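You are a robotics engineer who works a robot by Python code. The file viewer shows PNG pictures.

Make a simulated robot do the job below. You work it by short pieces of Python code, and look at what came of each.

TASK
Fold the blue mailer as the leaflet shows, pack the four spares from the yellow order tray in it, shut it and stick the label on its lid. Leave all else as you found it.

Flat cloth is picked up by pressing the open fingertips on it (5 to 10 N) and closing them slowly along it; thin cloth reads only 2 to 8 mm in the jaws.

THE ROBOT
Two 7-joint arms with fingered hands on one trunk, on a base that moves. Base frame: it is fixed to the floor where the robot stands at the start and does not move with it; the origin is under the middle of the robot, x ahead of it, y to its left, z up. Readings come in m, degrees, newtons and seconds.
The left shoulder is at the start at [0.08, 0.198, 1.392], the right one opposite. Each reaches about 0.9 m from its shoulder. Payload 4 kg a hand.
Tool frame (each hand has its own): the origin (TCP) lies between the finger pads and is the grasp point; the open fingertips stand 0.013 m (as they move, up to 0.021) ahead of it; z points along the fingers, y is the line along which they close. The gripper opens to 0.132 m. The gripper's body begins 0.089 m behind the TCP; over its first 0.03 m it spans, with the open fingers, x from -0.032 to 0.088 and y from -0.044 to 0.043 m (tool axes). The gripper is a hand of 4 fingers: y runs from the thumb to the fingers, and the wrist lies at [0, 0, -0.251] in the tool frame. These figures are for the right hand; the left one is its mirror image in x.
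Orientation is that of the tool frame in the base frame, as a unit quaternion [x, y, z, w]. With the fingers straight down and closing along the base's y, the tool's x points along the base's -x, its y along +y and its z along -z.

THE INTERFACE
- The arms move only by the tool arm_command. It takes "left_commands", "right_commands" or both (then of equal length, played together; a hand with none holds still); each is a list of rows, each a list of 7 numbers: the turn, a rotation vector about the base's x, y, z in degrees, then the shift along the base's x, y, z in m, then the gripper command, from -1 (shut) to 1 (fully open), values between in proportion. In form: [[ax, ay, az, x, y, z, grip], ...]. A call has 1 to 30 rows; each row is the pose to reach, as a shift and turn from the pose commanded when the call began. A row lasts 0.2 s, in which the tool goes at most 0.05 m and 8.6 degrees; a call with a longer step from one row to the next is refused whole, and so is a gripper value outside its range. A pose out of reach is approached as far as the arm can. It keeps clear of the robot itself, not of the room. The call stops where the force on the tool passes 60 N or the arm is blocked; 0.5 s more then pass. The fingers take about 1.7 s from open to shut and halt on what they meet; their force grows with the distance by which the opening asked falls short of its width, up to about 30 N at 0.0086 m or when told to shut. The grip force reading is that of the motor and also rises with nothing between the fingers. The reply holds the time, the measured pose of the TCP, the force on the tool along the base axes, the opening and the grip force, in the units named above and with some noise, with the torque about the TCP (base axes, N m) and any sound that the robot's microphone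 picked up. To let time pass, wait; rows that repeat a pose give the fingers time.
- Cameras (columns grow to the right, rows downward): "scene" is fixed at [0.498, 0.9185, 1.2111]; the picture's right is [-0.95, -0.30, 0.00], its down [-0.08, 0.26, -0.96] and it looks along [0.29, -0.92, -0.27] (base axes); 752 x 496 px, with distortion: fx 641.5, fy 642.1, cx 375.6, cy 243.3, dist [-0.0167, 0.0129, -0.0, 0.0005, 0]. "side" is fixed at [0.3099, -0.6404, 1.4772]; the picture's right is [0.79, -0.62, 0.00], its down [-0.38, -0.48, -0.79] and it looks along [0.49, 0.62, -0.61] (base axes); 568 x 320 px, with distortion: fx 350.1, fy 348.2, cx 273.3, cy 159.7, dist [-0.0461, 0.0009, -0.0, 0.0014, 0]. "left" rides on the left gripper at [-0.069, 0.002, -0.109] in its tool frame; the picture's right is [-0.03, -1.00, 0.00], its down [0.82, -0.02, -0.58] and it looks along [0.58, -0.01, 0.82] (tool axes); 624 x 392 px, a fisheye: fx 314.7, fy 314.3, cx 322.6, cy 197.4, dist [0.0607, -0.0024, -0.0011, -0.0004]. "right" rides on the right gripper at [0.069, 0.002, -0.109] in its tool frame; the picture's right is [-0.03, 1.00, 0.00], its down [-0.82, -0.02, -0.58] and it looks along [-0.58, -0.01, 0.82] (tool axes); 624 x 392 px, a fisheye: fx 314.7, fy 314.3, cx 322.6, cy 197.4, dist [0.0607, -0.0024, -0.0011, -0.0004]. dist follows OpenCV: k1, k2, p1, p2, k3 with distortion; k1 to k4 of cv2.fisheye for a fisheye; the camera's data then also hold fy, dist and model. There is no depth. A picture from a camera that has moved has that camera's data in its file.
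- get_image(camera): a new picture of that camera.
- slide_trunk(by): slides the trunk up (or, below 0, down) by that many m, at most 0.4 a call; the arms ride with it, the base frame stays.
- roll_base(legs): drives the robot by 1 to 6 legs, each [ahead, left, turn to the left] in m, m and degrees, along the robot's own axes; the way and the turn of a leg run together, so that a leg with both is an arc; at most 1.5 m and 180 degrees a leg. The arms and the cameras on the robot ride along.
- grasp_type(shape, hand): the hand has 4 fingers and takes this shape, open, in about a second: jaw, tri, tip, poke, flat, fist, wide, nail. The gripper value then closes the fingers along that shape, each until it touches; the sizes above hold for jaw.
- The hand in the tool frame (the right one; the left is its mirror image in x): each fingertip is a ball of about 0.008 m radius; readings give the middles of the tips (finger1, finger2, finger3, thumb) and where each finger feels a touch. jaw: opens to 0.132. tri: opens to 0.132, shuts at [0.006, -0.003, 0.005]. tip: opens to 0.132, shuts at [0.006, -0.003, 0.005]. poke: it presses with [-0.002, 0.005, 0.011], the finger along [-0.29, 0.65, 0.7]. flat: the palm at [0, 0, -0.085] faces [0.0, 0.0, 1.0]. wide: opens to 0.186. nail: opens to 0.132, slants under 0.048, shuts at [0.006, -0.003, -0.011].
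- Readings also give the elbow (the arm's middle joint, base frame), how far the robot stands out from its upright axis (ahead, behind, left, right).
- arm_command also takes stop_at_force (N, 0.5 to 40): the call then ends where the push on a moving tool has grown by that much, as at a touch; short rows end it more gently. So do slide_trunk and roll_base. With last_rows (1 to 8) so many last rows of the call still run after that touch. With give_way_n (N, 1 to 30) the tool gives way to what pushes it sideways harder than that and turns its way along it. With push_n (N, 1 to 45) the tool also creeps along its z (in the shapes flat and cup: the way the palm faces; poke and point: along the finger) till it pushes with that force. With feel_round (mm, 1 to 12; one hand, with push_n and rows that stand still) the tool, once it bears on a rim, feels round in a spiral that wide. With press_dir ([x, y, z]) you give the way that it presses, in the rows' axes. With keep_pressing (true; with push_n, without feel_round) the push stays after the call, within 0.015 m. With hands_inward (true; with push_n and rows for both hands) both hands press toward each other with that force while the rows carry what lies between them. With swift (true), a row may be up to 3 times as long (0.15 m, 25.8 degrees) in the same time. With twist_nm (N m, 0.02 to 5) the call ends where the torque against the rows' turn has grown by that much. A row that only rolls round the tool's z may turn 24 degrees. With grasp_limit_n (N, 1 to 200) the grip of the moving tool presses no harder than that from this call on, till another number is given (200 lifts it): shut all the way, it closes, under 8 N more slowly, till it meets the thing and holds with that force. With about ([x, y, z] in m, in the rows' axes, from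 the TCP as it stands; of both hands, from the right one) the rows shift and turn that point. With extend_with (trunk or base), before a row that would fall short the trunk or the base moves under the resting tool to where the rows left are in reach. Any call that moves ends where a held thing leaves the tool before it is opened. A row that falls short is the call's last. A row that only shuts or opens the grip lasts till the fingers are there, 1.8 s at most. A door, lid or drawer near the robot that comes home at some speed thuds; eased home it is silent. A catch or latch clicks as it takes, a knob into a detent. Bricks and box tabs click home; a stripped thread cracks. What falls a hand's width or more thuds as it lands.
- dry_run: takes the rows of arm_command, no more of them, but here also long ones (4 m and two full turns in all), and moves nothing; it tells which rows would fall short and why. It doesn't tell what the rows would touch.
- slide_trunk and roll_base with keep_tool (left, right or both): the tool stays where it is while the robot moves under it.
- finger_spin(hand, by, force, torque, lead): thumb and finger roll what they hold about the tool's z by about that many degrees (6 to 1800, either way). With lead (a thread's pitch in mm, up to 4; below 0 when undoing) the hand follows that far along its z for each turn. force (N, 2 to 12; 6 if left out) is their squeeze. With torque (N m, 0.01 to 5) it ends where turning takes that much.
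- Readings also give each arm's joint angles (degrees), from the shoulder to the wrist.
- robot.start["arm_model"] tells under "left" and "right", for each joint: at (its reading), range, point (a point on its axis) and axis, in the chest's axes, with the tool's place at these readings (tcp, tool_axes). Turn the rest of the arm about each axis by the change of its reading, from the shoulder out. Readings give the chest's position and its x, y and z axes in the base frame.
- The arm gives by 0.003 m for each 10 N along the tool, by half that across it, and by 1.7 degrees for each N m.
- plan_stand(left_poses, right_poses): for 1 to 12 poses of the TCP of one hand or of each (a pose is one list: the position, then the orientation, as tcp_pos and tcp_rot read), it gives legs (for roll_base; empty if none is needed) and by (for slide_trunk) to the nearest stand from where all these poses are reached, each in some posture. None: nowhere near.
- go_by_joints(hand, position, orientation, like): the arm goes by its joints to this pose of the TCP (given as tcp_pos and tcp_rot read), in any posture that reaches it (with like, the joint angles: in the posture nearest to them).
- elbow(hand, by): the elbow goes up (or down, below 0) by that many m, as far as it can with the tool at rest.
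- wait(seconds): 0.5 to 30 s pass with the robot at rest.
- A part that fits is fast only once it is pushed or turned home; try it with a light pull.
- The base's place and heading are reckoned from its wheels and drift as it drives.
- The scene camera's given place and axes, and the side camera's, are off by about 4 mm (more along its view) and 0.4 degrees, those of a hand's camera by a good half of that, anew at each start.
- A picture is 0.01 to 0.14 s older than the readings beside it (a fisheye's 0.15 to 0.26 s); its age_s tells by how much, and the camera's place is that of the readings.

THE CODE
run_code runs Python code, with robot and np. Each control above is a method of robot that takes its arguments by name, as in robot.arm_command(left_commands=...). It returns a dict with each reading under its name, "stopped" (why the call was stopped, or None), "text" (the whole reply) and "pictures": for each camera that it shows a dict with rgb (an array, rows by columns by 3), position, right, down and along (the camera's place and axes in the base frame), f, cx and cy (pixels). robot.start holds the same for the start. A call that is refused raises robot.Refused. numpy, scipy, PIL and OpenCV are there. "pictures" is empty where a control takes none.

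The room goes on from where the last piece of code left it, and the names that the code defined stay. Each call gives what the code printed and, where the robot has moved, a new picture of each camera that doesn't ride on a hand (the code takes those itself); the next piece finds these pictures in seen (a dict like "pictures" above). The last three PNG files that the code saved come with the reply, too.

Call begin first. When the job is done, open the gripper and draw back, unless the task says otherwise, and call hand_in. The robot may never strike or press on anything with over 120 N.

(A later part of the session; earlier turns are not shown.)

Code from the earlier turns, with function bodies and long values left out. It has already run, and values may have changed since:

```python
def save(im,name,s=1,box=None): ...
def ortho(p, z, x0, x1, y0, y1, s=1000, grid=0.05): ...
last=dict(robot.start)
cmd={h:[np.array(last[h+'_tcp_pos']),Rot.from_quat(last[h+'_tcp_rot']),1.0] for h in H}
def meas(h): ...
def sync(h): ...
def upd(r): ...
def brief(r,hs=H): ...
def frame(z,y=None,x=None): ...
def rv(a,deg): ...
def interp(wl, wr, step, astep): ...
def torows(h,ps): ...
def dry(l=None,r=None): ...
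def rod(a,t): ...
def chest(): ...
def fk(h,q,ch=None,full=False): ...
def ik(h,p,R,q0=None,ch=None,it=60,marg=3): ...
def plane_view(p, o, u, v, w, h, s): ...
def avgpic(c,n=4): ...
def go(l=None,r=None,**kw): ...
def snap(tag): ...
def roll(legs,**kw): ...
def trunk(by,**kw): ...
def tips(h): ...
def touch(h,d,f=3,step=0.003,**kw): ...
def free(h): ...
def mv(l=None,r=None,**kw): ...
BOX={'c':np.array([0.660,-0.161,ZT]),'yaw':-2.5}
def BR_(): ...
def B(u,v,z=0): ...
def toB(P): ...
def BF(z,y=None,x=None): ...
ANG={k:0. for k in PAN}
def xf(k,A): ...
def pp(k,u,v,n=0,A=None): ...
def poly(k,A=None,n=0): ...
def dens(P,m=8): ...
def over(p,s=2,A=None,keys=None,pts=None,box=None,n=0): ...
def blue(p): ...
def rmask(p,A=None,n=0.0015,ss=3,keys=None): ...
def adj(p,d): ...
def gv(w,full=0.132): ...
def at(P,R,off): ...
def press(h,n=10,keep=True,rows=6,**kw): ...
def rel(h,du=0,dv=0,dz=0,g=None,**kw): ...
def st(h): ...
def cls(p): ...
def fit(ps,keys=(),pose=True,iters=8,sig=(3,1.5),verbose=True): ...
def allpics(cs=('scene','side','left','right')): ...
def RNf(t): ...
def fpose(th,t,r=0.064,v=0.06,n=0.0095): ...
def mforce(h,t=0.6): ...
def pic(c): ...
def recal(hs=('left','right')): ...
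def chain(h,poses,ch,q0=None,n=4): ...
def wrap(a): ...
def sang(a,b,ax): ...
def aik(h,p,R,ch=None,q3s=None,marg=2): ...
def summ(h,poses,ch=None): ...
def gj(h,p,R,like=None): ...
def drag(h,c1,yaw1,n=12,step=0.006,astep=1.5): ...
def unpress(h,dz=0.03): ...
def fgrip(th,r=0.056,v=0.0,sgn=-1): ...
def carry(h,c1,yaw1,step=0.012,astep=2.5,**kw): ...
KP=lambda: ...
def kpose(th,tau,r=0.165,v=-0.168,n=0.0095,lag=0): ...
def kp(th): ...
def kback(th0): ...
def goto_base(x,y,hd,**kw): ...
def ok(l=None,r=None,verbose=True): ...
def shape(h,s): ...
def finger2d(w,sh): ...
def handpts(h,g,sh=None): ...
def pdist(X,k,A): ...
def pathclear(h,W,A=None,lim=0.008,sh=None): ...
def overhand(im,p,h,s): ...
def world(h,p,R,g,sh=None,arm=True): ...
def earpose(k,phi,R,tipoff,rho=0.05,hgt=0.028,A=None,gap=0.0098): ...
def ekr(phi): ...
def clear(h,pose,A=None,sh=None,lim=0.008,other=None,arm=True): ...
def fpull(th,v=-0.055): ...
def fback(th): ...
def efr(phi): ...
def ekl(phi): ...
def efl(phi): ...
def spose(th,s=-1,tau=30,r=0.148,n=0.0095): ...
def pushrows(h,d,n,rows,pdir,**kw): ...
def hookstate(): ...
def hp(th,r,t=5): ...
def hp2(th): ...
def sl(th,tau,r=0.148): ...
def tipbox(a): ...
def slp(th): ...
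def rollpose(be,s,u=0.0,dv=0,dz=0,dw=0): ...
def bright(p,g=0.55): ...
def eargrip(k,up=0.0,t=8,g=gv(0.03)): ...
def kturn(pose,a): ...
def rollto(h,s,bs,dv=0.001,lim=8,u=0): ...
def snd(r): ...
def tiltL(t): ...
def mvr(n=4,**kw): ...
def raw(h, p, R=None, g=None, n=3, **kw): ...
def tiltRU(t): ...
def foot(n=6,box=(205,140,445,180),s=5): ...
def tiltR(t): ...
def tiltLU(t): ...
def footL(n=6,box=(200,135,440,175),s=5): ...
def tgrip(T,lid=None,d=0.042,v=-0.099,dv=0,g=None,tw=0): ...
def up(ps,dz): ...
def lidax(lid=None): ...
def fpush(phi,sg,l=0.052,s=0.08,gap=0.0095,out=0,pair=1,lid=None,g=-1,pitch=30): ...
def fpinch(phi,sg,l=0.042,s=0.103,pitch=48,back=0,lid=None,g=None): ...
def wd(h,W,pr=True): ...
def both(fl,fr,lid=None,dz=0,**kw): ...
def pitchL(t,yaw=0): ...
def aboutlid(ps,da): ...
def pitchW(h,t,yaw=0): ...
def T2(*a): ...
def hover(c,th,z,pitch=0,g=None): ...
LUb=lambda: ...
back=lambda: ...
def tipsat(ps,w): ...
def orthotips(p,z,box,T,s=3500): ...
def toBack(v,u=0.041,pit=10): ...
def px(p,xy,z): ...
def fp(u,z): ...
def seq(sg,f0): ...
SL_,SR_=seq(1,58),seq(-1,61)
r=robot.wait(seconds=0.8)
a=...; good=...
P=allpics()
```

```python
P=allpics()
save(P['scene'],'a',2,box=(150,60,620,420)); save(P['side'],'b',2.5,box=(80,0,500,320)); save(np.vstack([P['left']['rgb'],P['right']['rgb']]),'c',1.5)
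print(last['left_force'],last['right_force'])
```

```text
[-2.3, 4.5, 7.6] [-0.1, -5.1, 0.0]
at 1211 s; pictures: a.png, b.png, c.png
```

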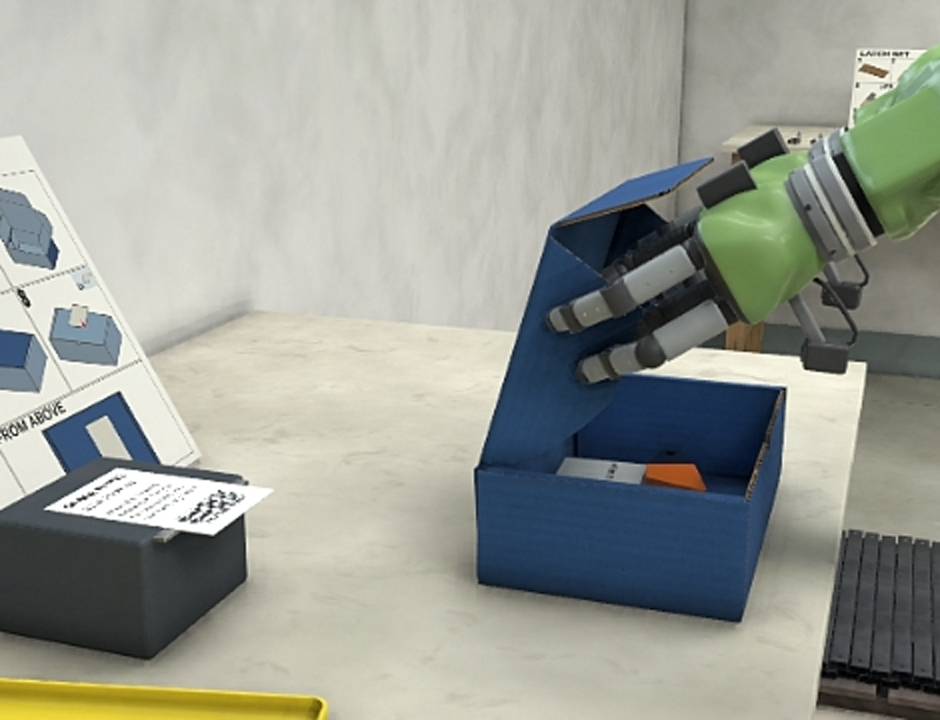

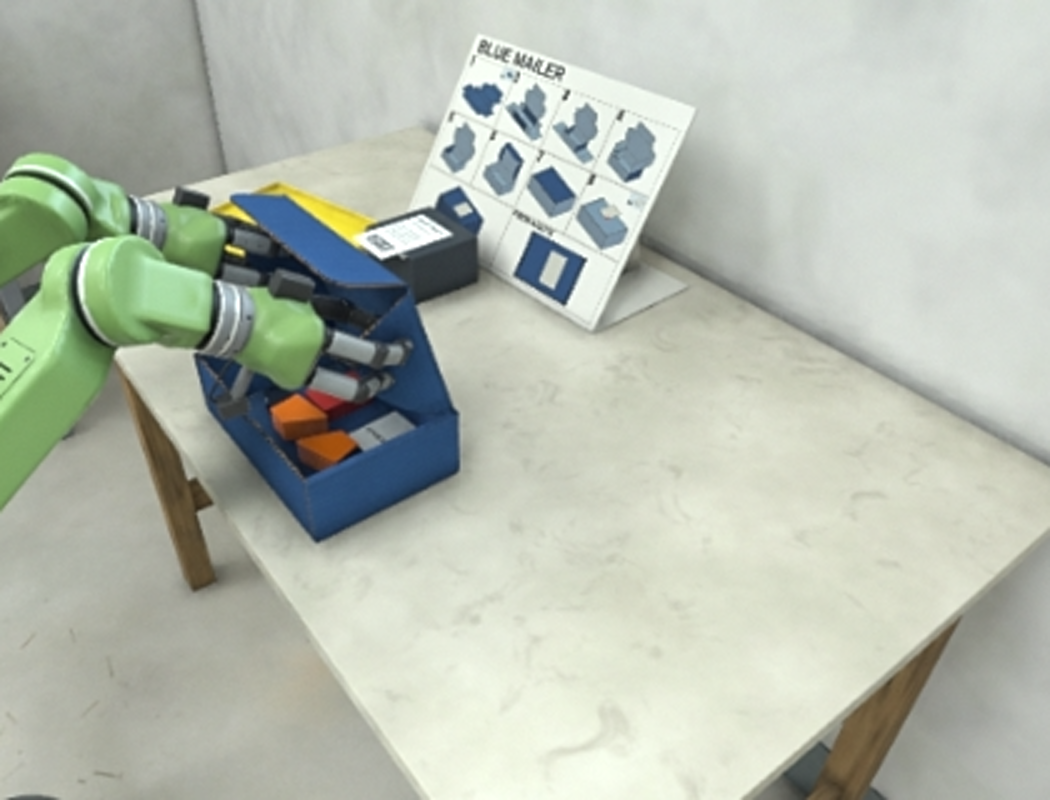

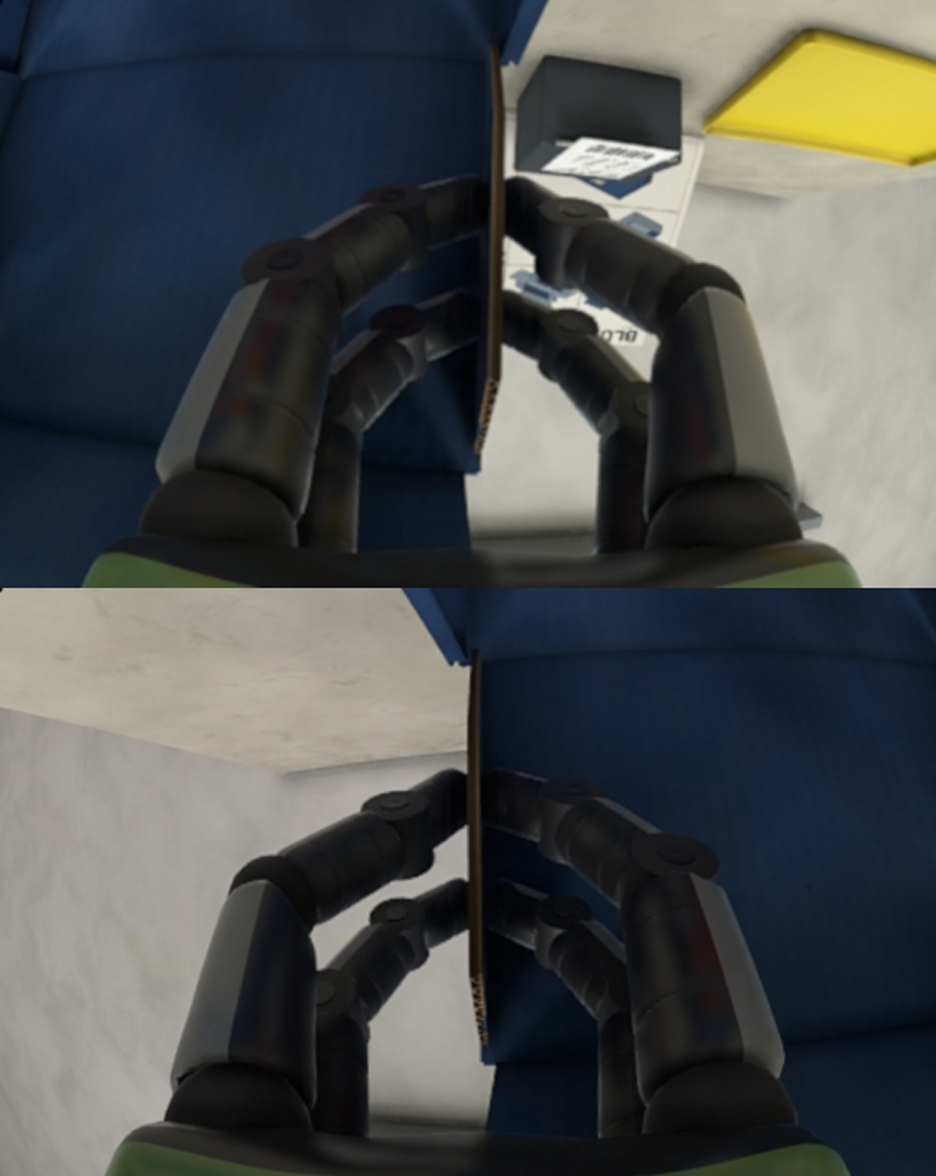

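```python
for a in (26,31,37):
    for h,sg in (('left',1),('right',-1)):
        p,R,_=fpinch(97,sg,lid=a); print(a,h,'tcp',np.round(toB(p),3),'cam',np.round(toB(p+R.apply([-0.085*sg,0,-0.109])),3))
def both2(fl,fr,lid,dzl,dzr):
    r=mvr(l=up(fpinch(fl,1,lid=lid),dzl),r=up(fpinch(fr,-1,lid=lid),dzr),step=0.005,astep=3)
    print(fl,fr,lid,snd(r),last['left_force'],last['right_force'],last['left_grip_width'],last['right_grip_width'],last.get('left_joints'),last.get('right_joints'))
    return max(np.linalg.norm(last['left_force']),np.linalg.norm(last['right_force']))<12 and not r['stopped']
for a in (23,26):
    okk=both2(97,97,a,-0.002,-0.0035); ANG['lid']=a
    if not okk: break
P=allpics()
save(P['scene'],'a',2,box=(150,60,620,420)); save(P['side'],'b',2.5,box=(80,0,500,320)); save(np.vstack([P['left']['rgb'],P['right']['rgb']]),'c',1.5)
print(list(last.keys()))
```

```text
26 left tcp [0.008 0.112 0.159] cam [-0.126  0.095  0.131]
26 right tcp [ 0.008 -0.112  0.159] cam [-0.126 -0.095  0.131]
31 left tcp [0.001 0.112 0.152] cam [-0.13   0.095  0.112]
31 right tcp [ 0.001 -0.112  0.152] cam [-0.13  -0.095  0.112]
37 left tcp [-0.006  0.112  0.142] cam [-0.133  0.095  0.089]
37 right tcp [-0.006 -0.112  0.142] cam [-0.133 -0.095  0.089]
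97 97 23 [] [-2.0, 3.6, 5.5] [-0.4, -5.7, -0.6] 0.0047 0.0028 None None
97 97 26 [] [-2.2, 3.6, 6.3] [-0.4, -5.0, 0.3] 0.0047 0.0028 None None
['stopped', 'text', 'time_s', 'left_tcp_pos', 'left_tcp_rot', 'left_force', 'left_moment', 'left_grip_width', 'left_gripper_force', 'left_shape', 'left_fingertips', 'left_joint angles', 'left_elbow', 'right_tcp_pos', 'right_tcp_rot', 'right_force', 'right_moment', 'right_grip_width', 'right_gripper_force', 'right_shape', 'right_fingertips', 'right_joint angles', 'right_elbow', 'trunk travel left (down, up)', 'robot x, y, heading', 'stands out', 'chest position', 'chest axes', 'pictures', 'arm_model', 'right hand out of reach, approached as far as the arm can', "right joints allow a turn about the tool's z of", 'left hand out of reach, approached as far as the arm can', "left joints allow a turn about the tool's z of", 'left_mean force', 'right_mean force', 'left_touch', 'stopped in row 15 (left hand)', 'right_touch', 'stopped in row 14 (right hand)', 'stopped in row 5 (right hand)', 'right_still pressing with', 'stopped in row 4 (left hand)', 'stopped in row 5 (left hand)', 'stopped in row 7 (left hand)', 'left_still pressing with', 'stopped in row 6 (left hand)', 'stopped in row 2 (left hand)', 'stops so far', 'stopped in row 7 (right hand)', 'stopped in row 13 (left hand)', 'stopped in row 12 (left hand)', 'stopped in row 11 (left hand)', 'stopped in row 1 (left hand)', 'stopped in row 3 (left hand)', 'stopped in row 6 (right hand)', 'stopped in row 4 (right hand)', 'stopped in row 8 (left hand)', 'heard', 'stopped in row 8 (right hand)', 'stopped in row 14 (left hand)', 'stopped in row 10 (left hand)']
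at 1213 s; pictures: scene, side, a.png, b.png, c.png
```

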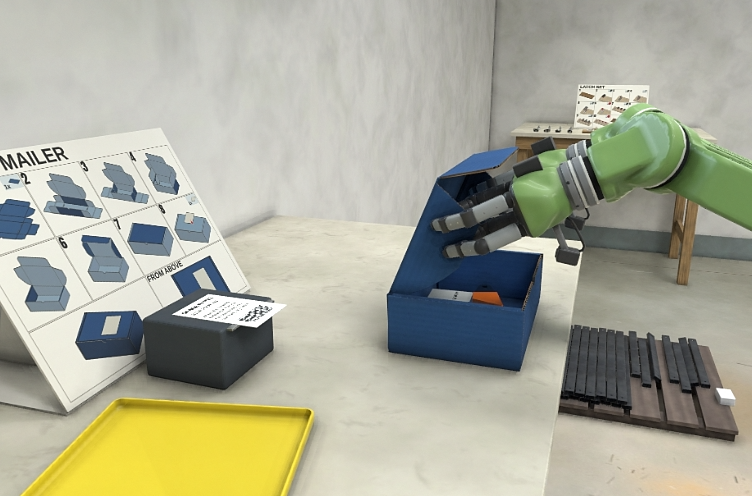

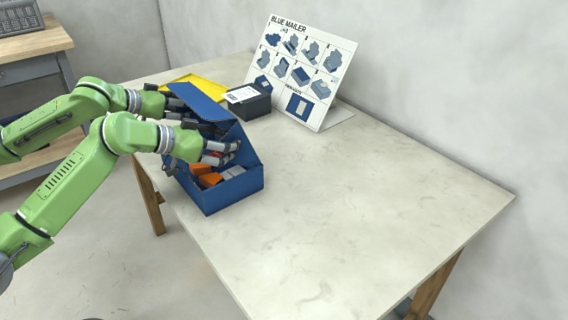

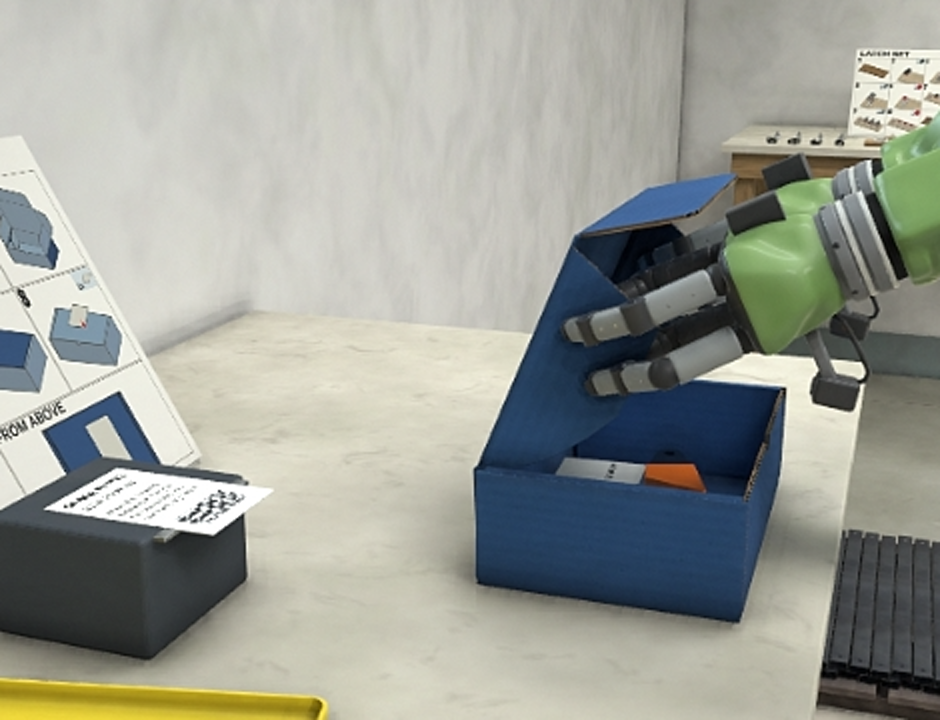

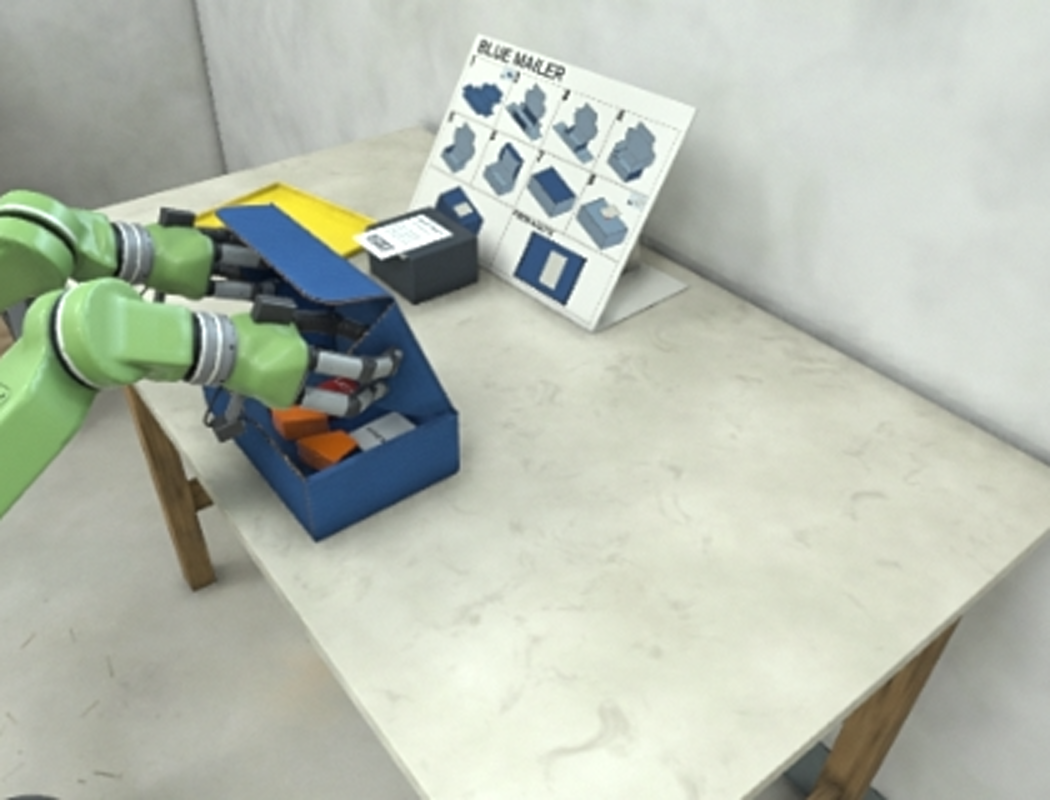

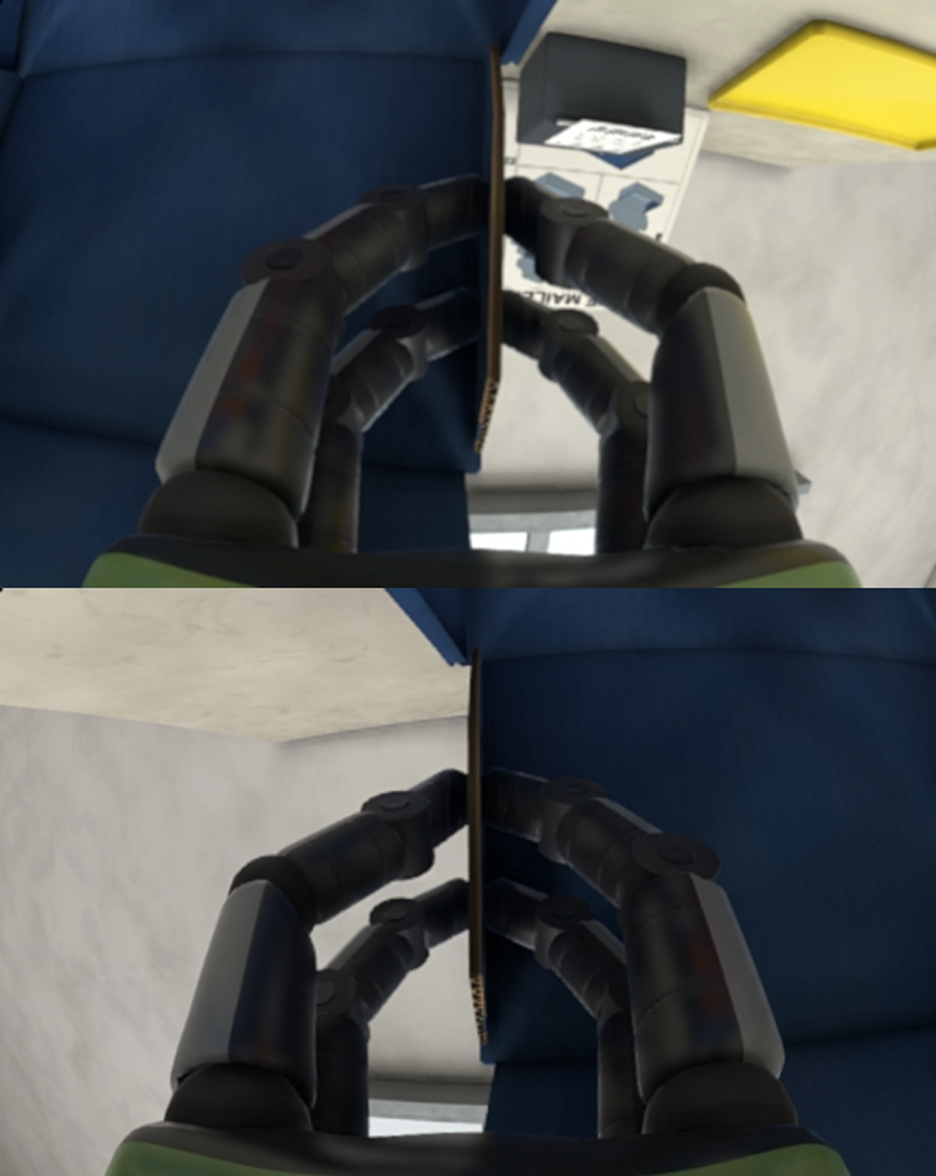

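```python
for a in (29,33,37):
    okk=both2(96,96,a,-0.0015,-0.003); ANG['lid']=a
    print(last['left_joint angles'],last['right_joint angles'])
    if not okk: break
P=allpics()
save(P['scene'],'a',2,box=(150,60,620,420)); save(P['side'],'b',2.5,box=(80,0,500,320)); save(np.vstack([P['left']['rgb'],P['right']['rgb']]),'c',1.5)
```

```text
96 96 29 [] [-0.7, 4.6, 6.6] [-0.5, -4.5, -0.3] 0.0047 0.0028 None None
[-17.0, -23.9, 52.3, 80.9, -12.6, -54.1, -45.4] [-17.6, -21.4, 48.0, 83.9, -13.4, -56.8, -42.7]
96 96 33 [] [-1.0, 4.0, 4.7] [0.0, -4.9, 1.0] 0.0047 0.0024 None None
[-17.7, -24.9, 48.9, 82.5, -19.9, -47.4, -41.8] [-18.2, -22.6, 44.9, 85.3, -20.1, -50.3, -39.9]
96 96 37 [] [-2.5, 3.9, 5.1] [0.4, -4.8, 0.8] 0.0048 0.0024 None None
[-18.1, -25.2, 44.8, 83.8, -28.0, -40.7, -37.2] [-18.8, -23.1, 41.0, 86.4, -28.5, -43.7, -34.7]
at 1215 s; pictures: scene, side, a.png, b.png, c.png
```

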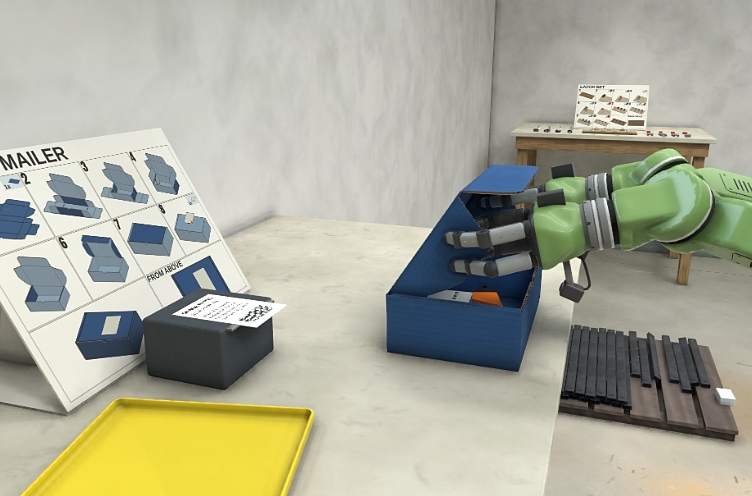

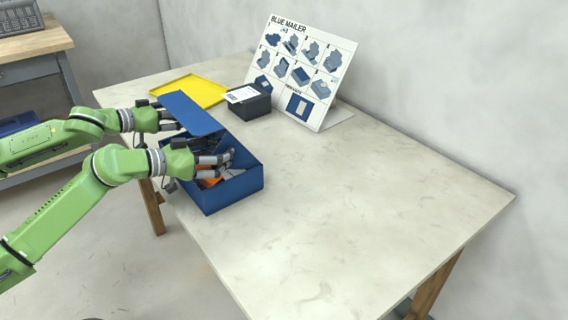

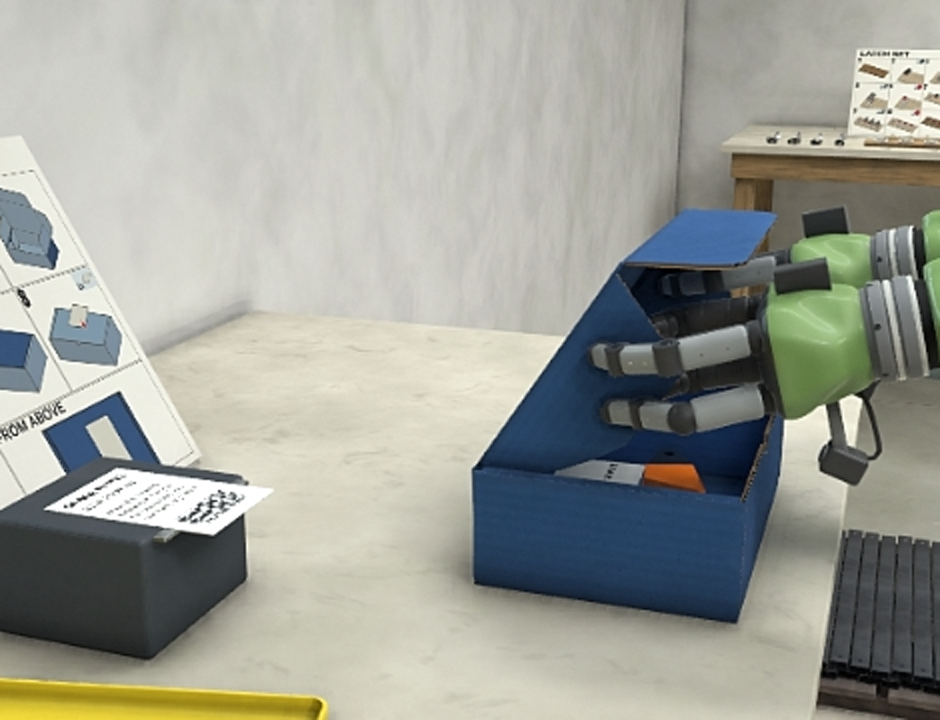

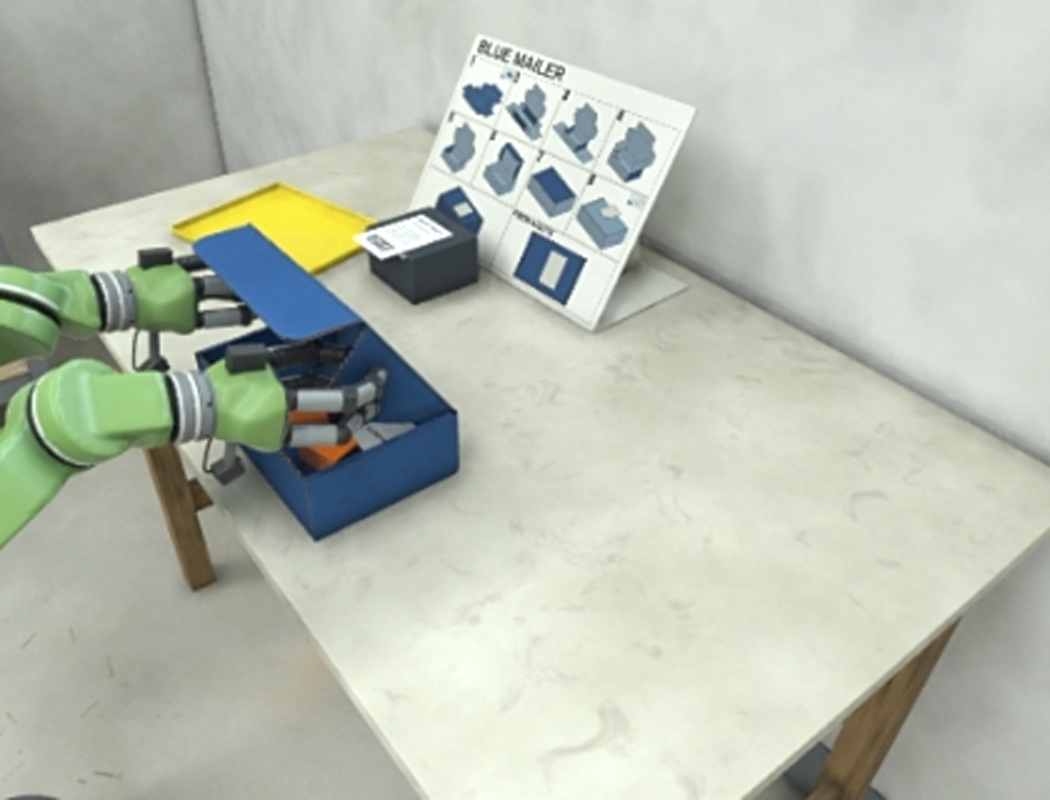

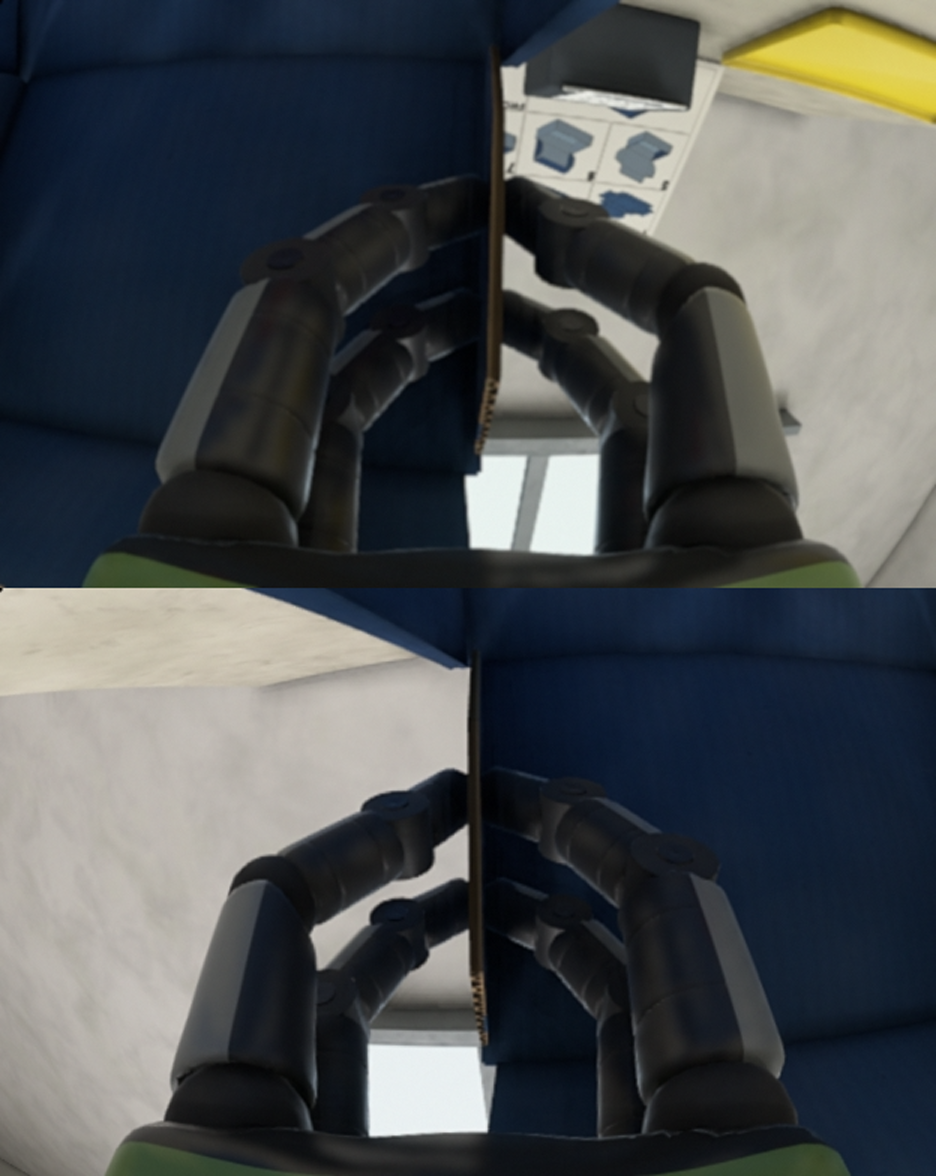

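```python
g=gv(0.028)
r=upd(robot.arm_command(left_commands=[[0,0,0,0,0,0,g]]*3,right_commands=[[0,0,0,0,0,0,g]]*3,grasp_limit_n=200)); sync('left'); sync('right'); cmd['left'][2]=g; cmd['right'][2]=g
print(snd(r),last['left_force'],last['right_force'],last['left_grip_width'],last['right_grip_width'])
P=allpics()
save(P['scene'],'a',2,box=(150,60,620,420)); save(P['side'],'b',2.5,box=(80,0,500,320)); save(np.vstack([P['left']['rgb'],P['right']['rgb']]),'c',1.5)
```

```text
[] [1.2, 0.7, -0.6] [0.7, -0.8, -0.4] 0.0214 0.029
at 1218 s; pictures: scene, side, a.png, b.png, c.png
```

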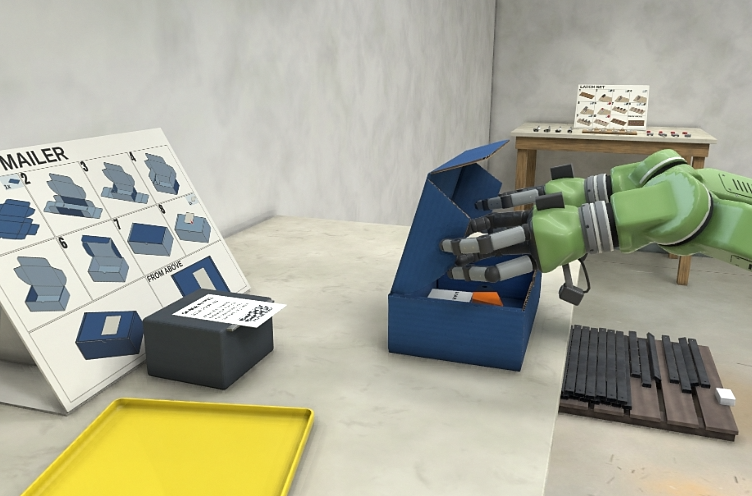

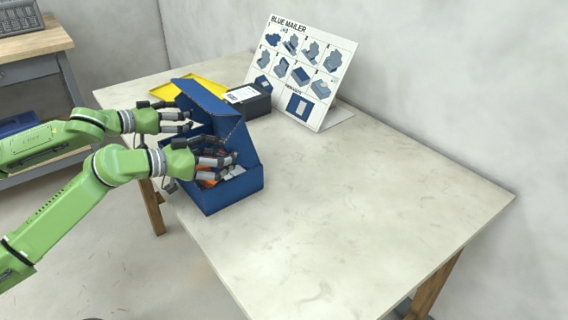

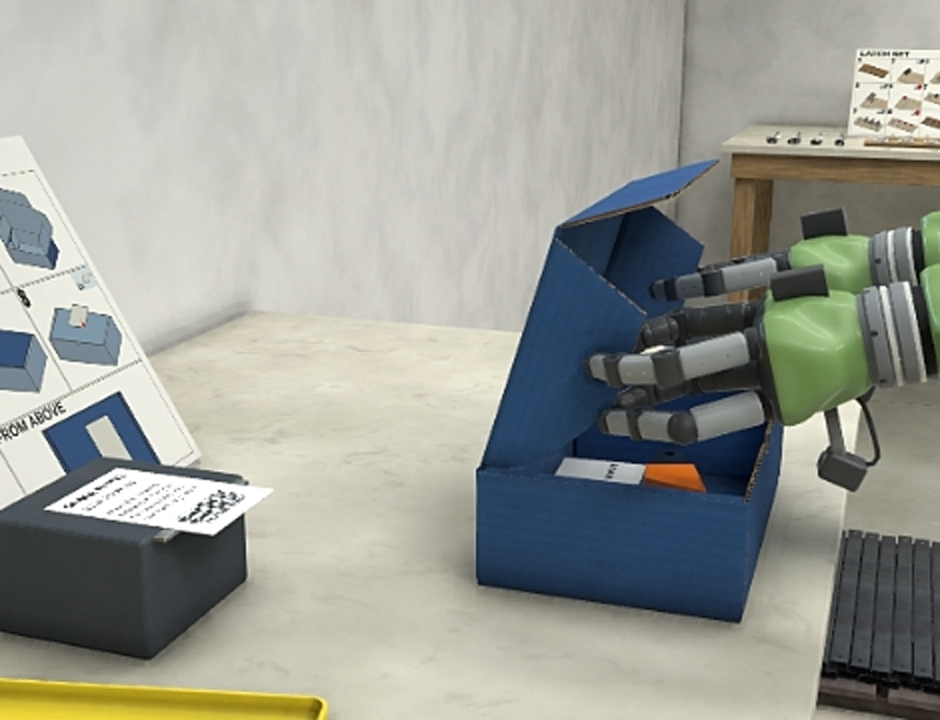

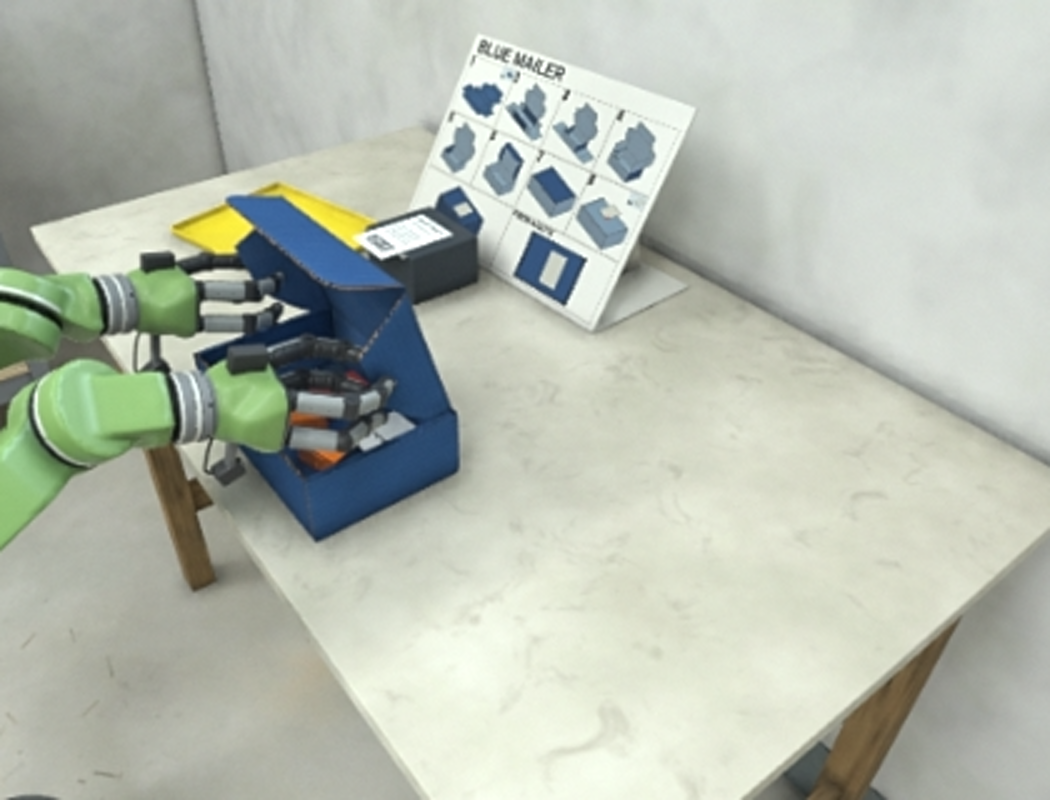

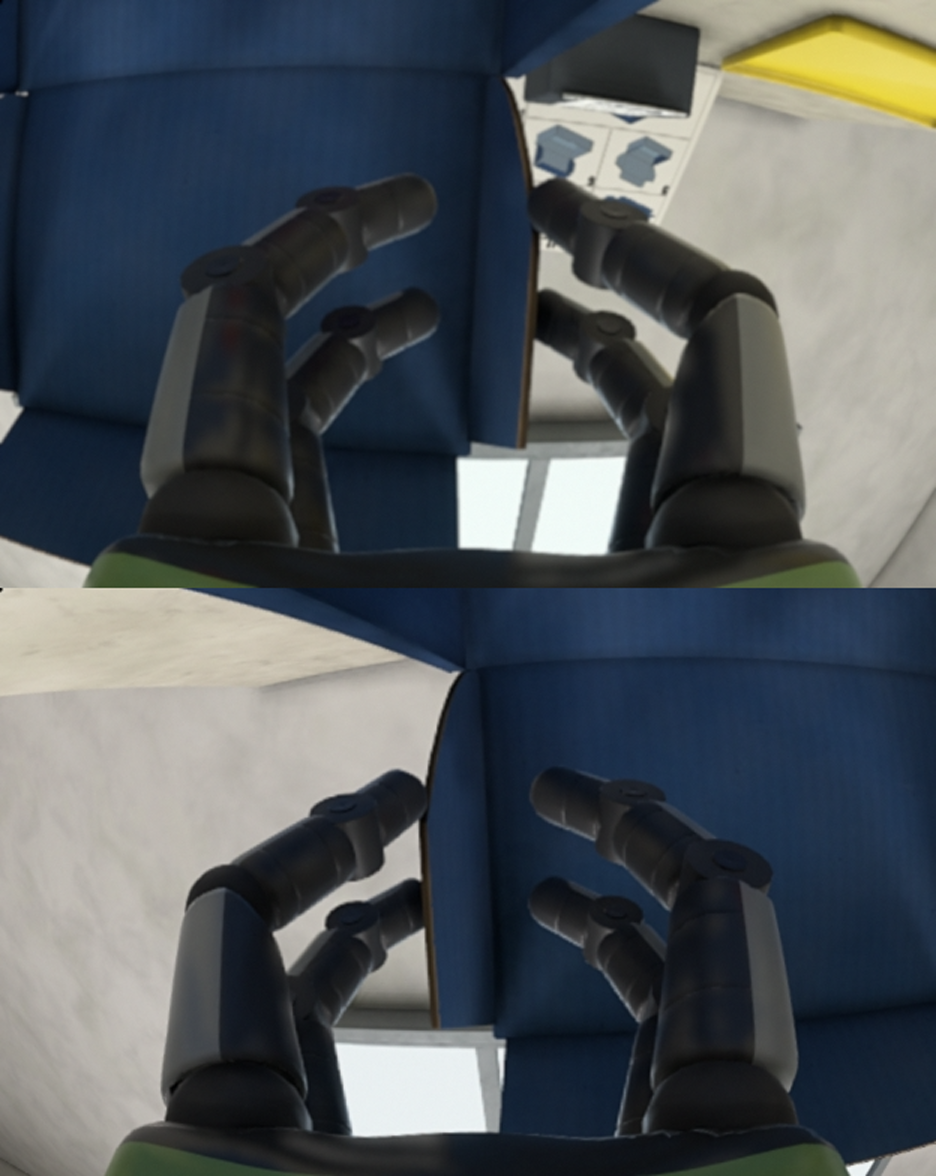

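```python
g=gv(0.028)
for a in (33,29,25,21):
    l=fpinch(94,1,lid=a,g=g); rr=fpinch(94,-1,lid=a,g=g)
    r=mvr(l=up(l,-0.002),r=up(rr,-0.003),step=0.006,astep=3)
    print(a,snd(r),last['left_force'],last['right_force'])
P=allpics()
save(P['scene'],'a',2,box=(150,60,620,420)); save(P['side'],'b',2.5,box=(80,0,500,320)); save(np.vstack([P['left']['rgb'],P['right']['rgb']]),'c',1.5)
```

```text
33 [] [-0.7, 0.3, 0.1] [-0.3, -0.8, 0.5]
29 [] [-0.2, 1.6, 0.0] [-1.0, -1.1, -0.3]
25 [] [0.0, 1.1, -0.9] [0.0, 0.0, -1.0]
21 [] [0.4, 0.8, -0.6] [-0.1, -0.3, 0.1]
at 1221 s; pictures: scene, side, a.png, b.png, c.png
```

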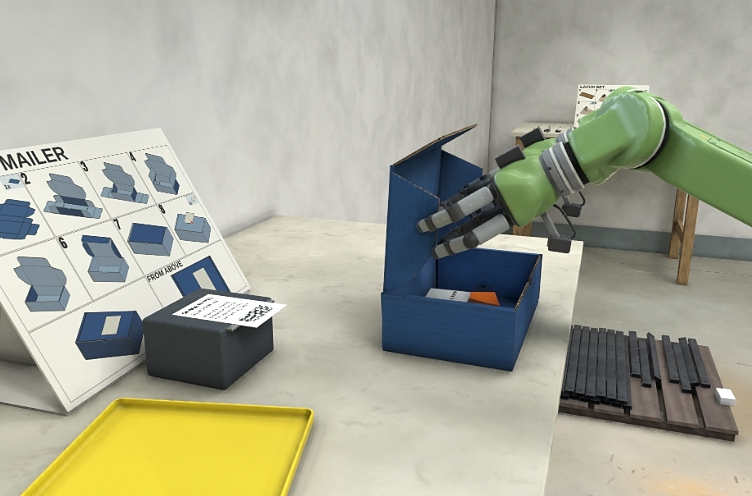

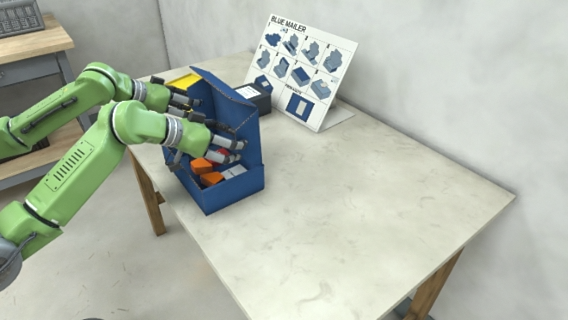

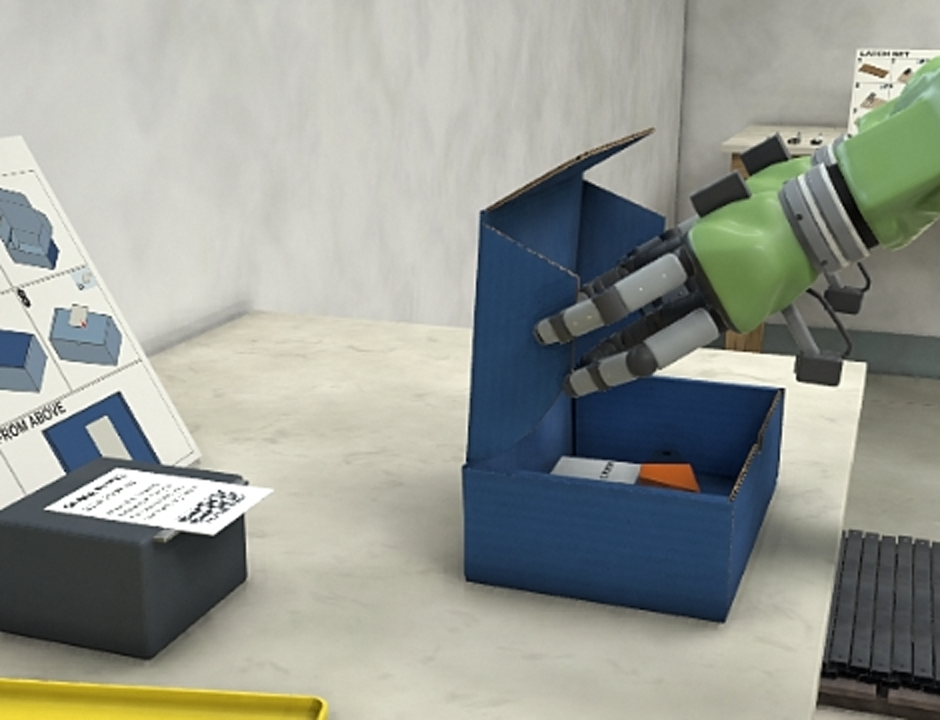

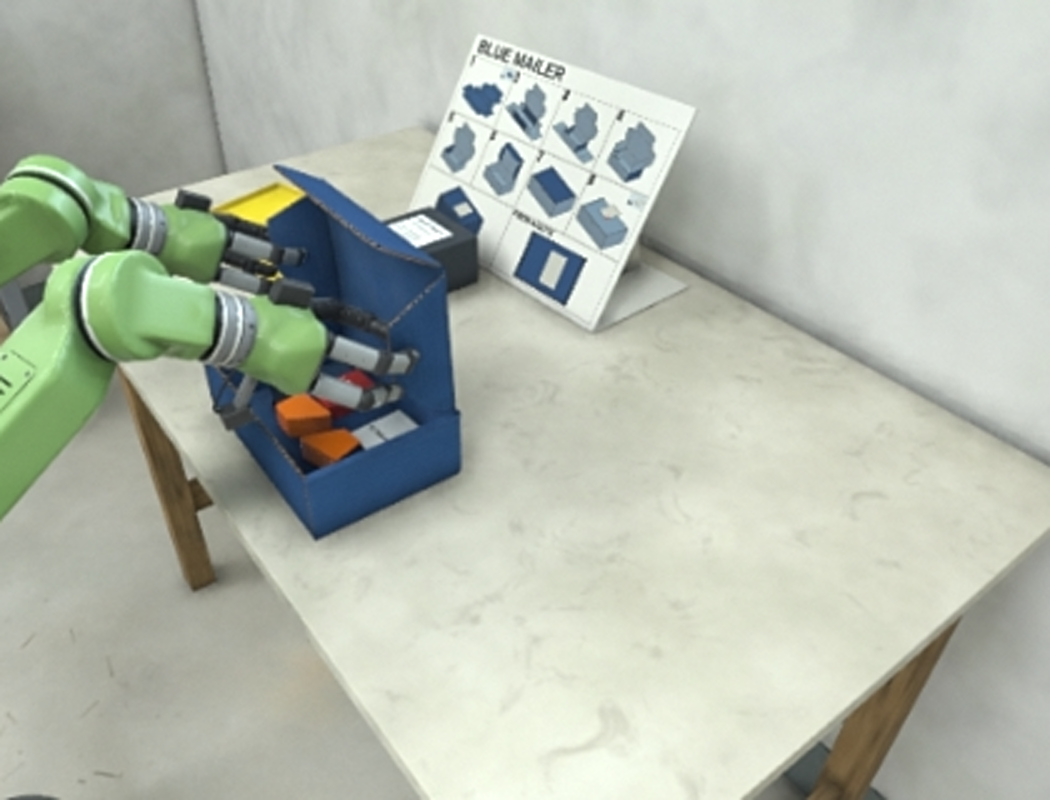

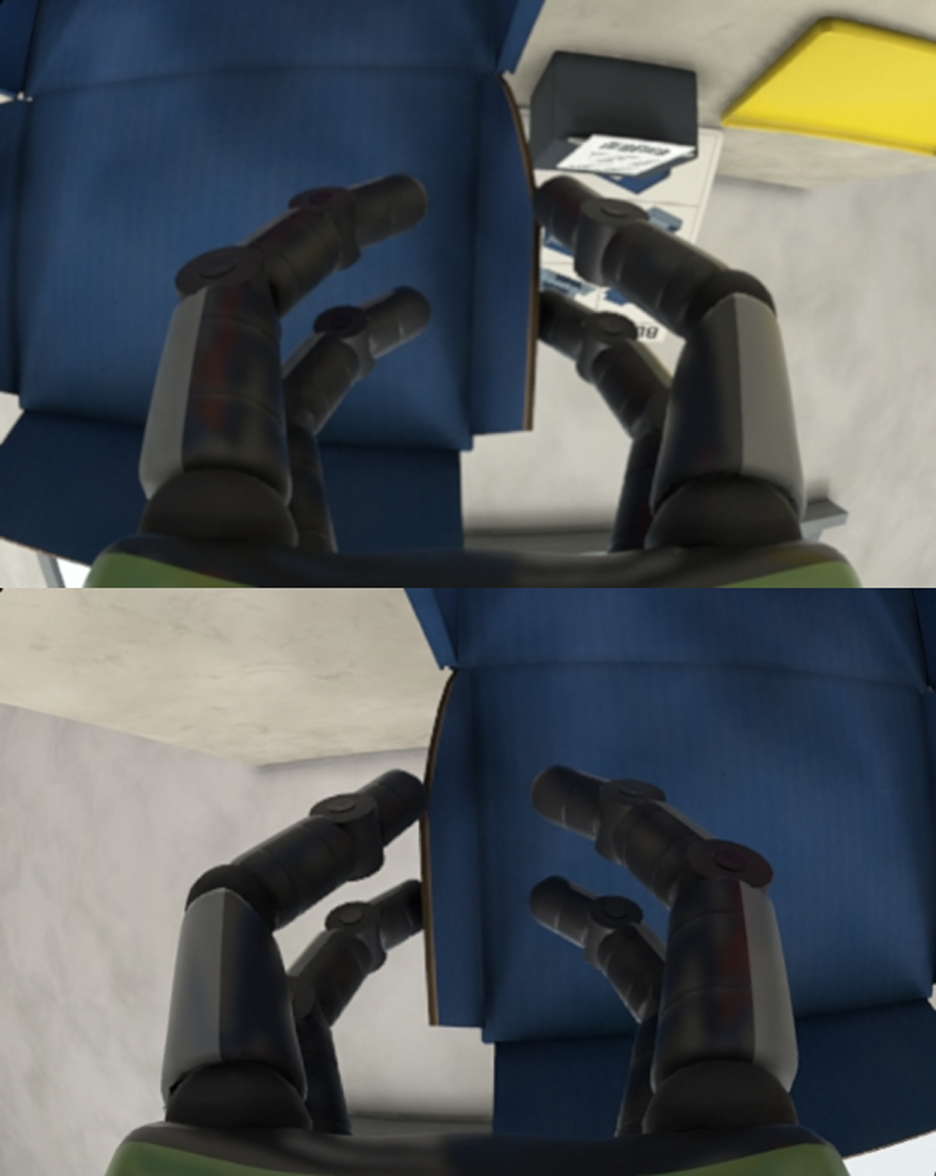

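```python
ANG.update(lid=6,fL=80,fR=80)
pl,pr=pic('left'),pic('right')
sv=(BOX['c'].copy(),BOX['yaw'],dict(ANG))
fit([pl,pr],['lid','T','fL','fR'],pose=True)
save(over(pl,2),'a'); save(over(pr,2),'b'); save(over(pic('scene'),2,box=(300,80,620,420)),'c')
print(BOX,ANG)
```

```text
fit {'x': 0.6337, 'y': 0.0392, 'yaw': -3.1269, 'lid': 7.6696, 'T': 57.029, 'fL': 77.7742, 'fR': 83.2722} cost 191.9
{'c': array([0.6337, 0.0392, 0.85  ]), 'yaw': -3.1268916629574064} {'floor': 0.0, 'F': 90, 'K': 86.08538768927465, 'lid': 7.669584864317243, 'T': 57.028995096074176, 'eFL': 90, 'eKL': 90, 'SL': 90, 'PL': 90, 'IL': 90, 'fL': 77.77423530595756, 'eFR': 90, 'eKR': 90, 'SR': 90, 'PR': 90, 'IR': 90, 'fR': 83.27218638921623}
at 1221 s; pictures: a.png, b.png, c.png
```

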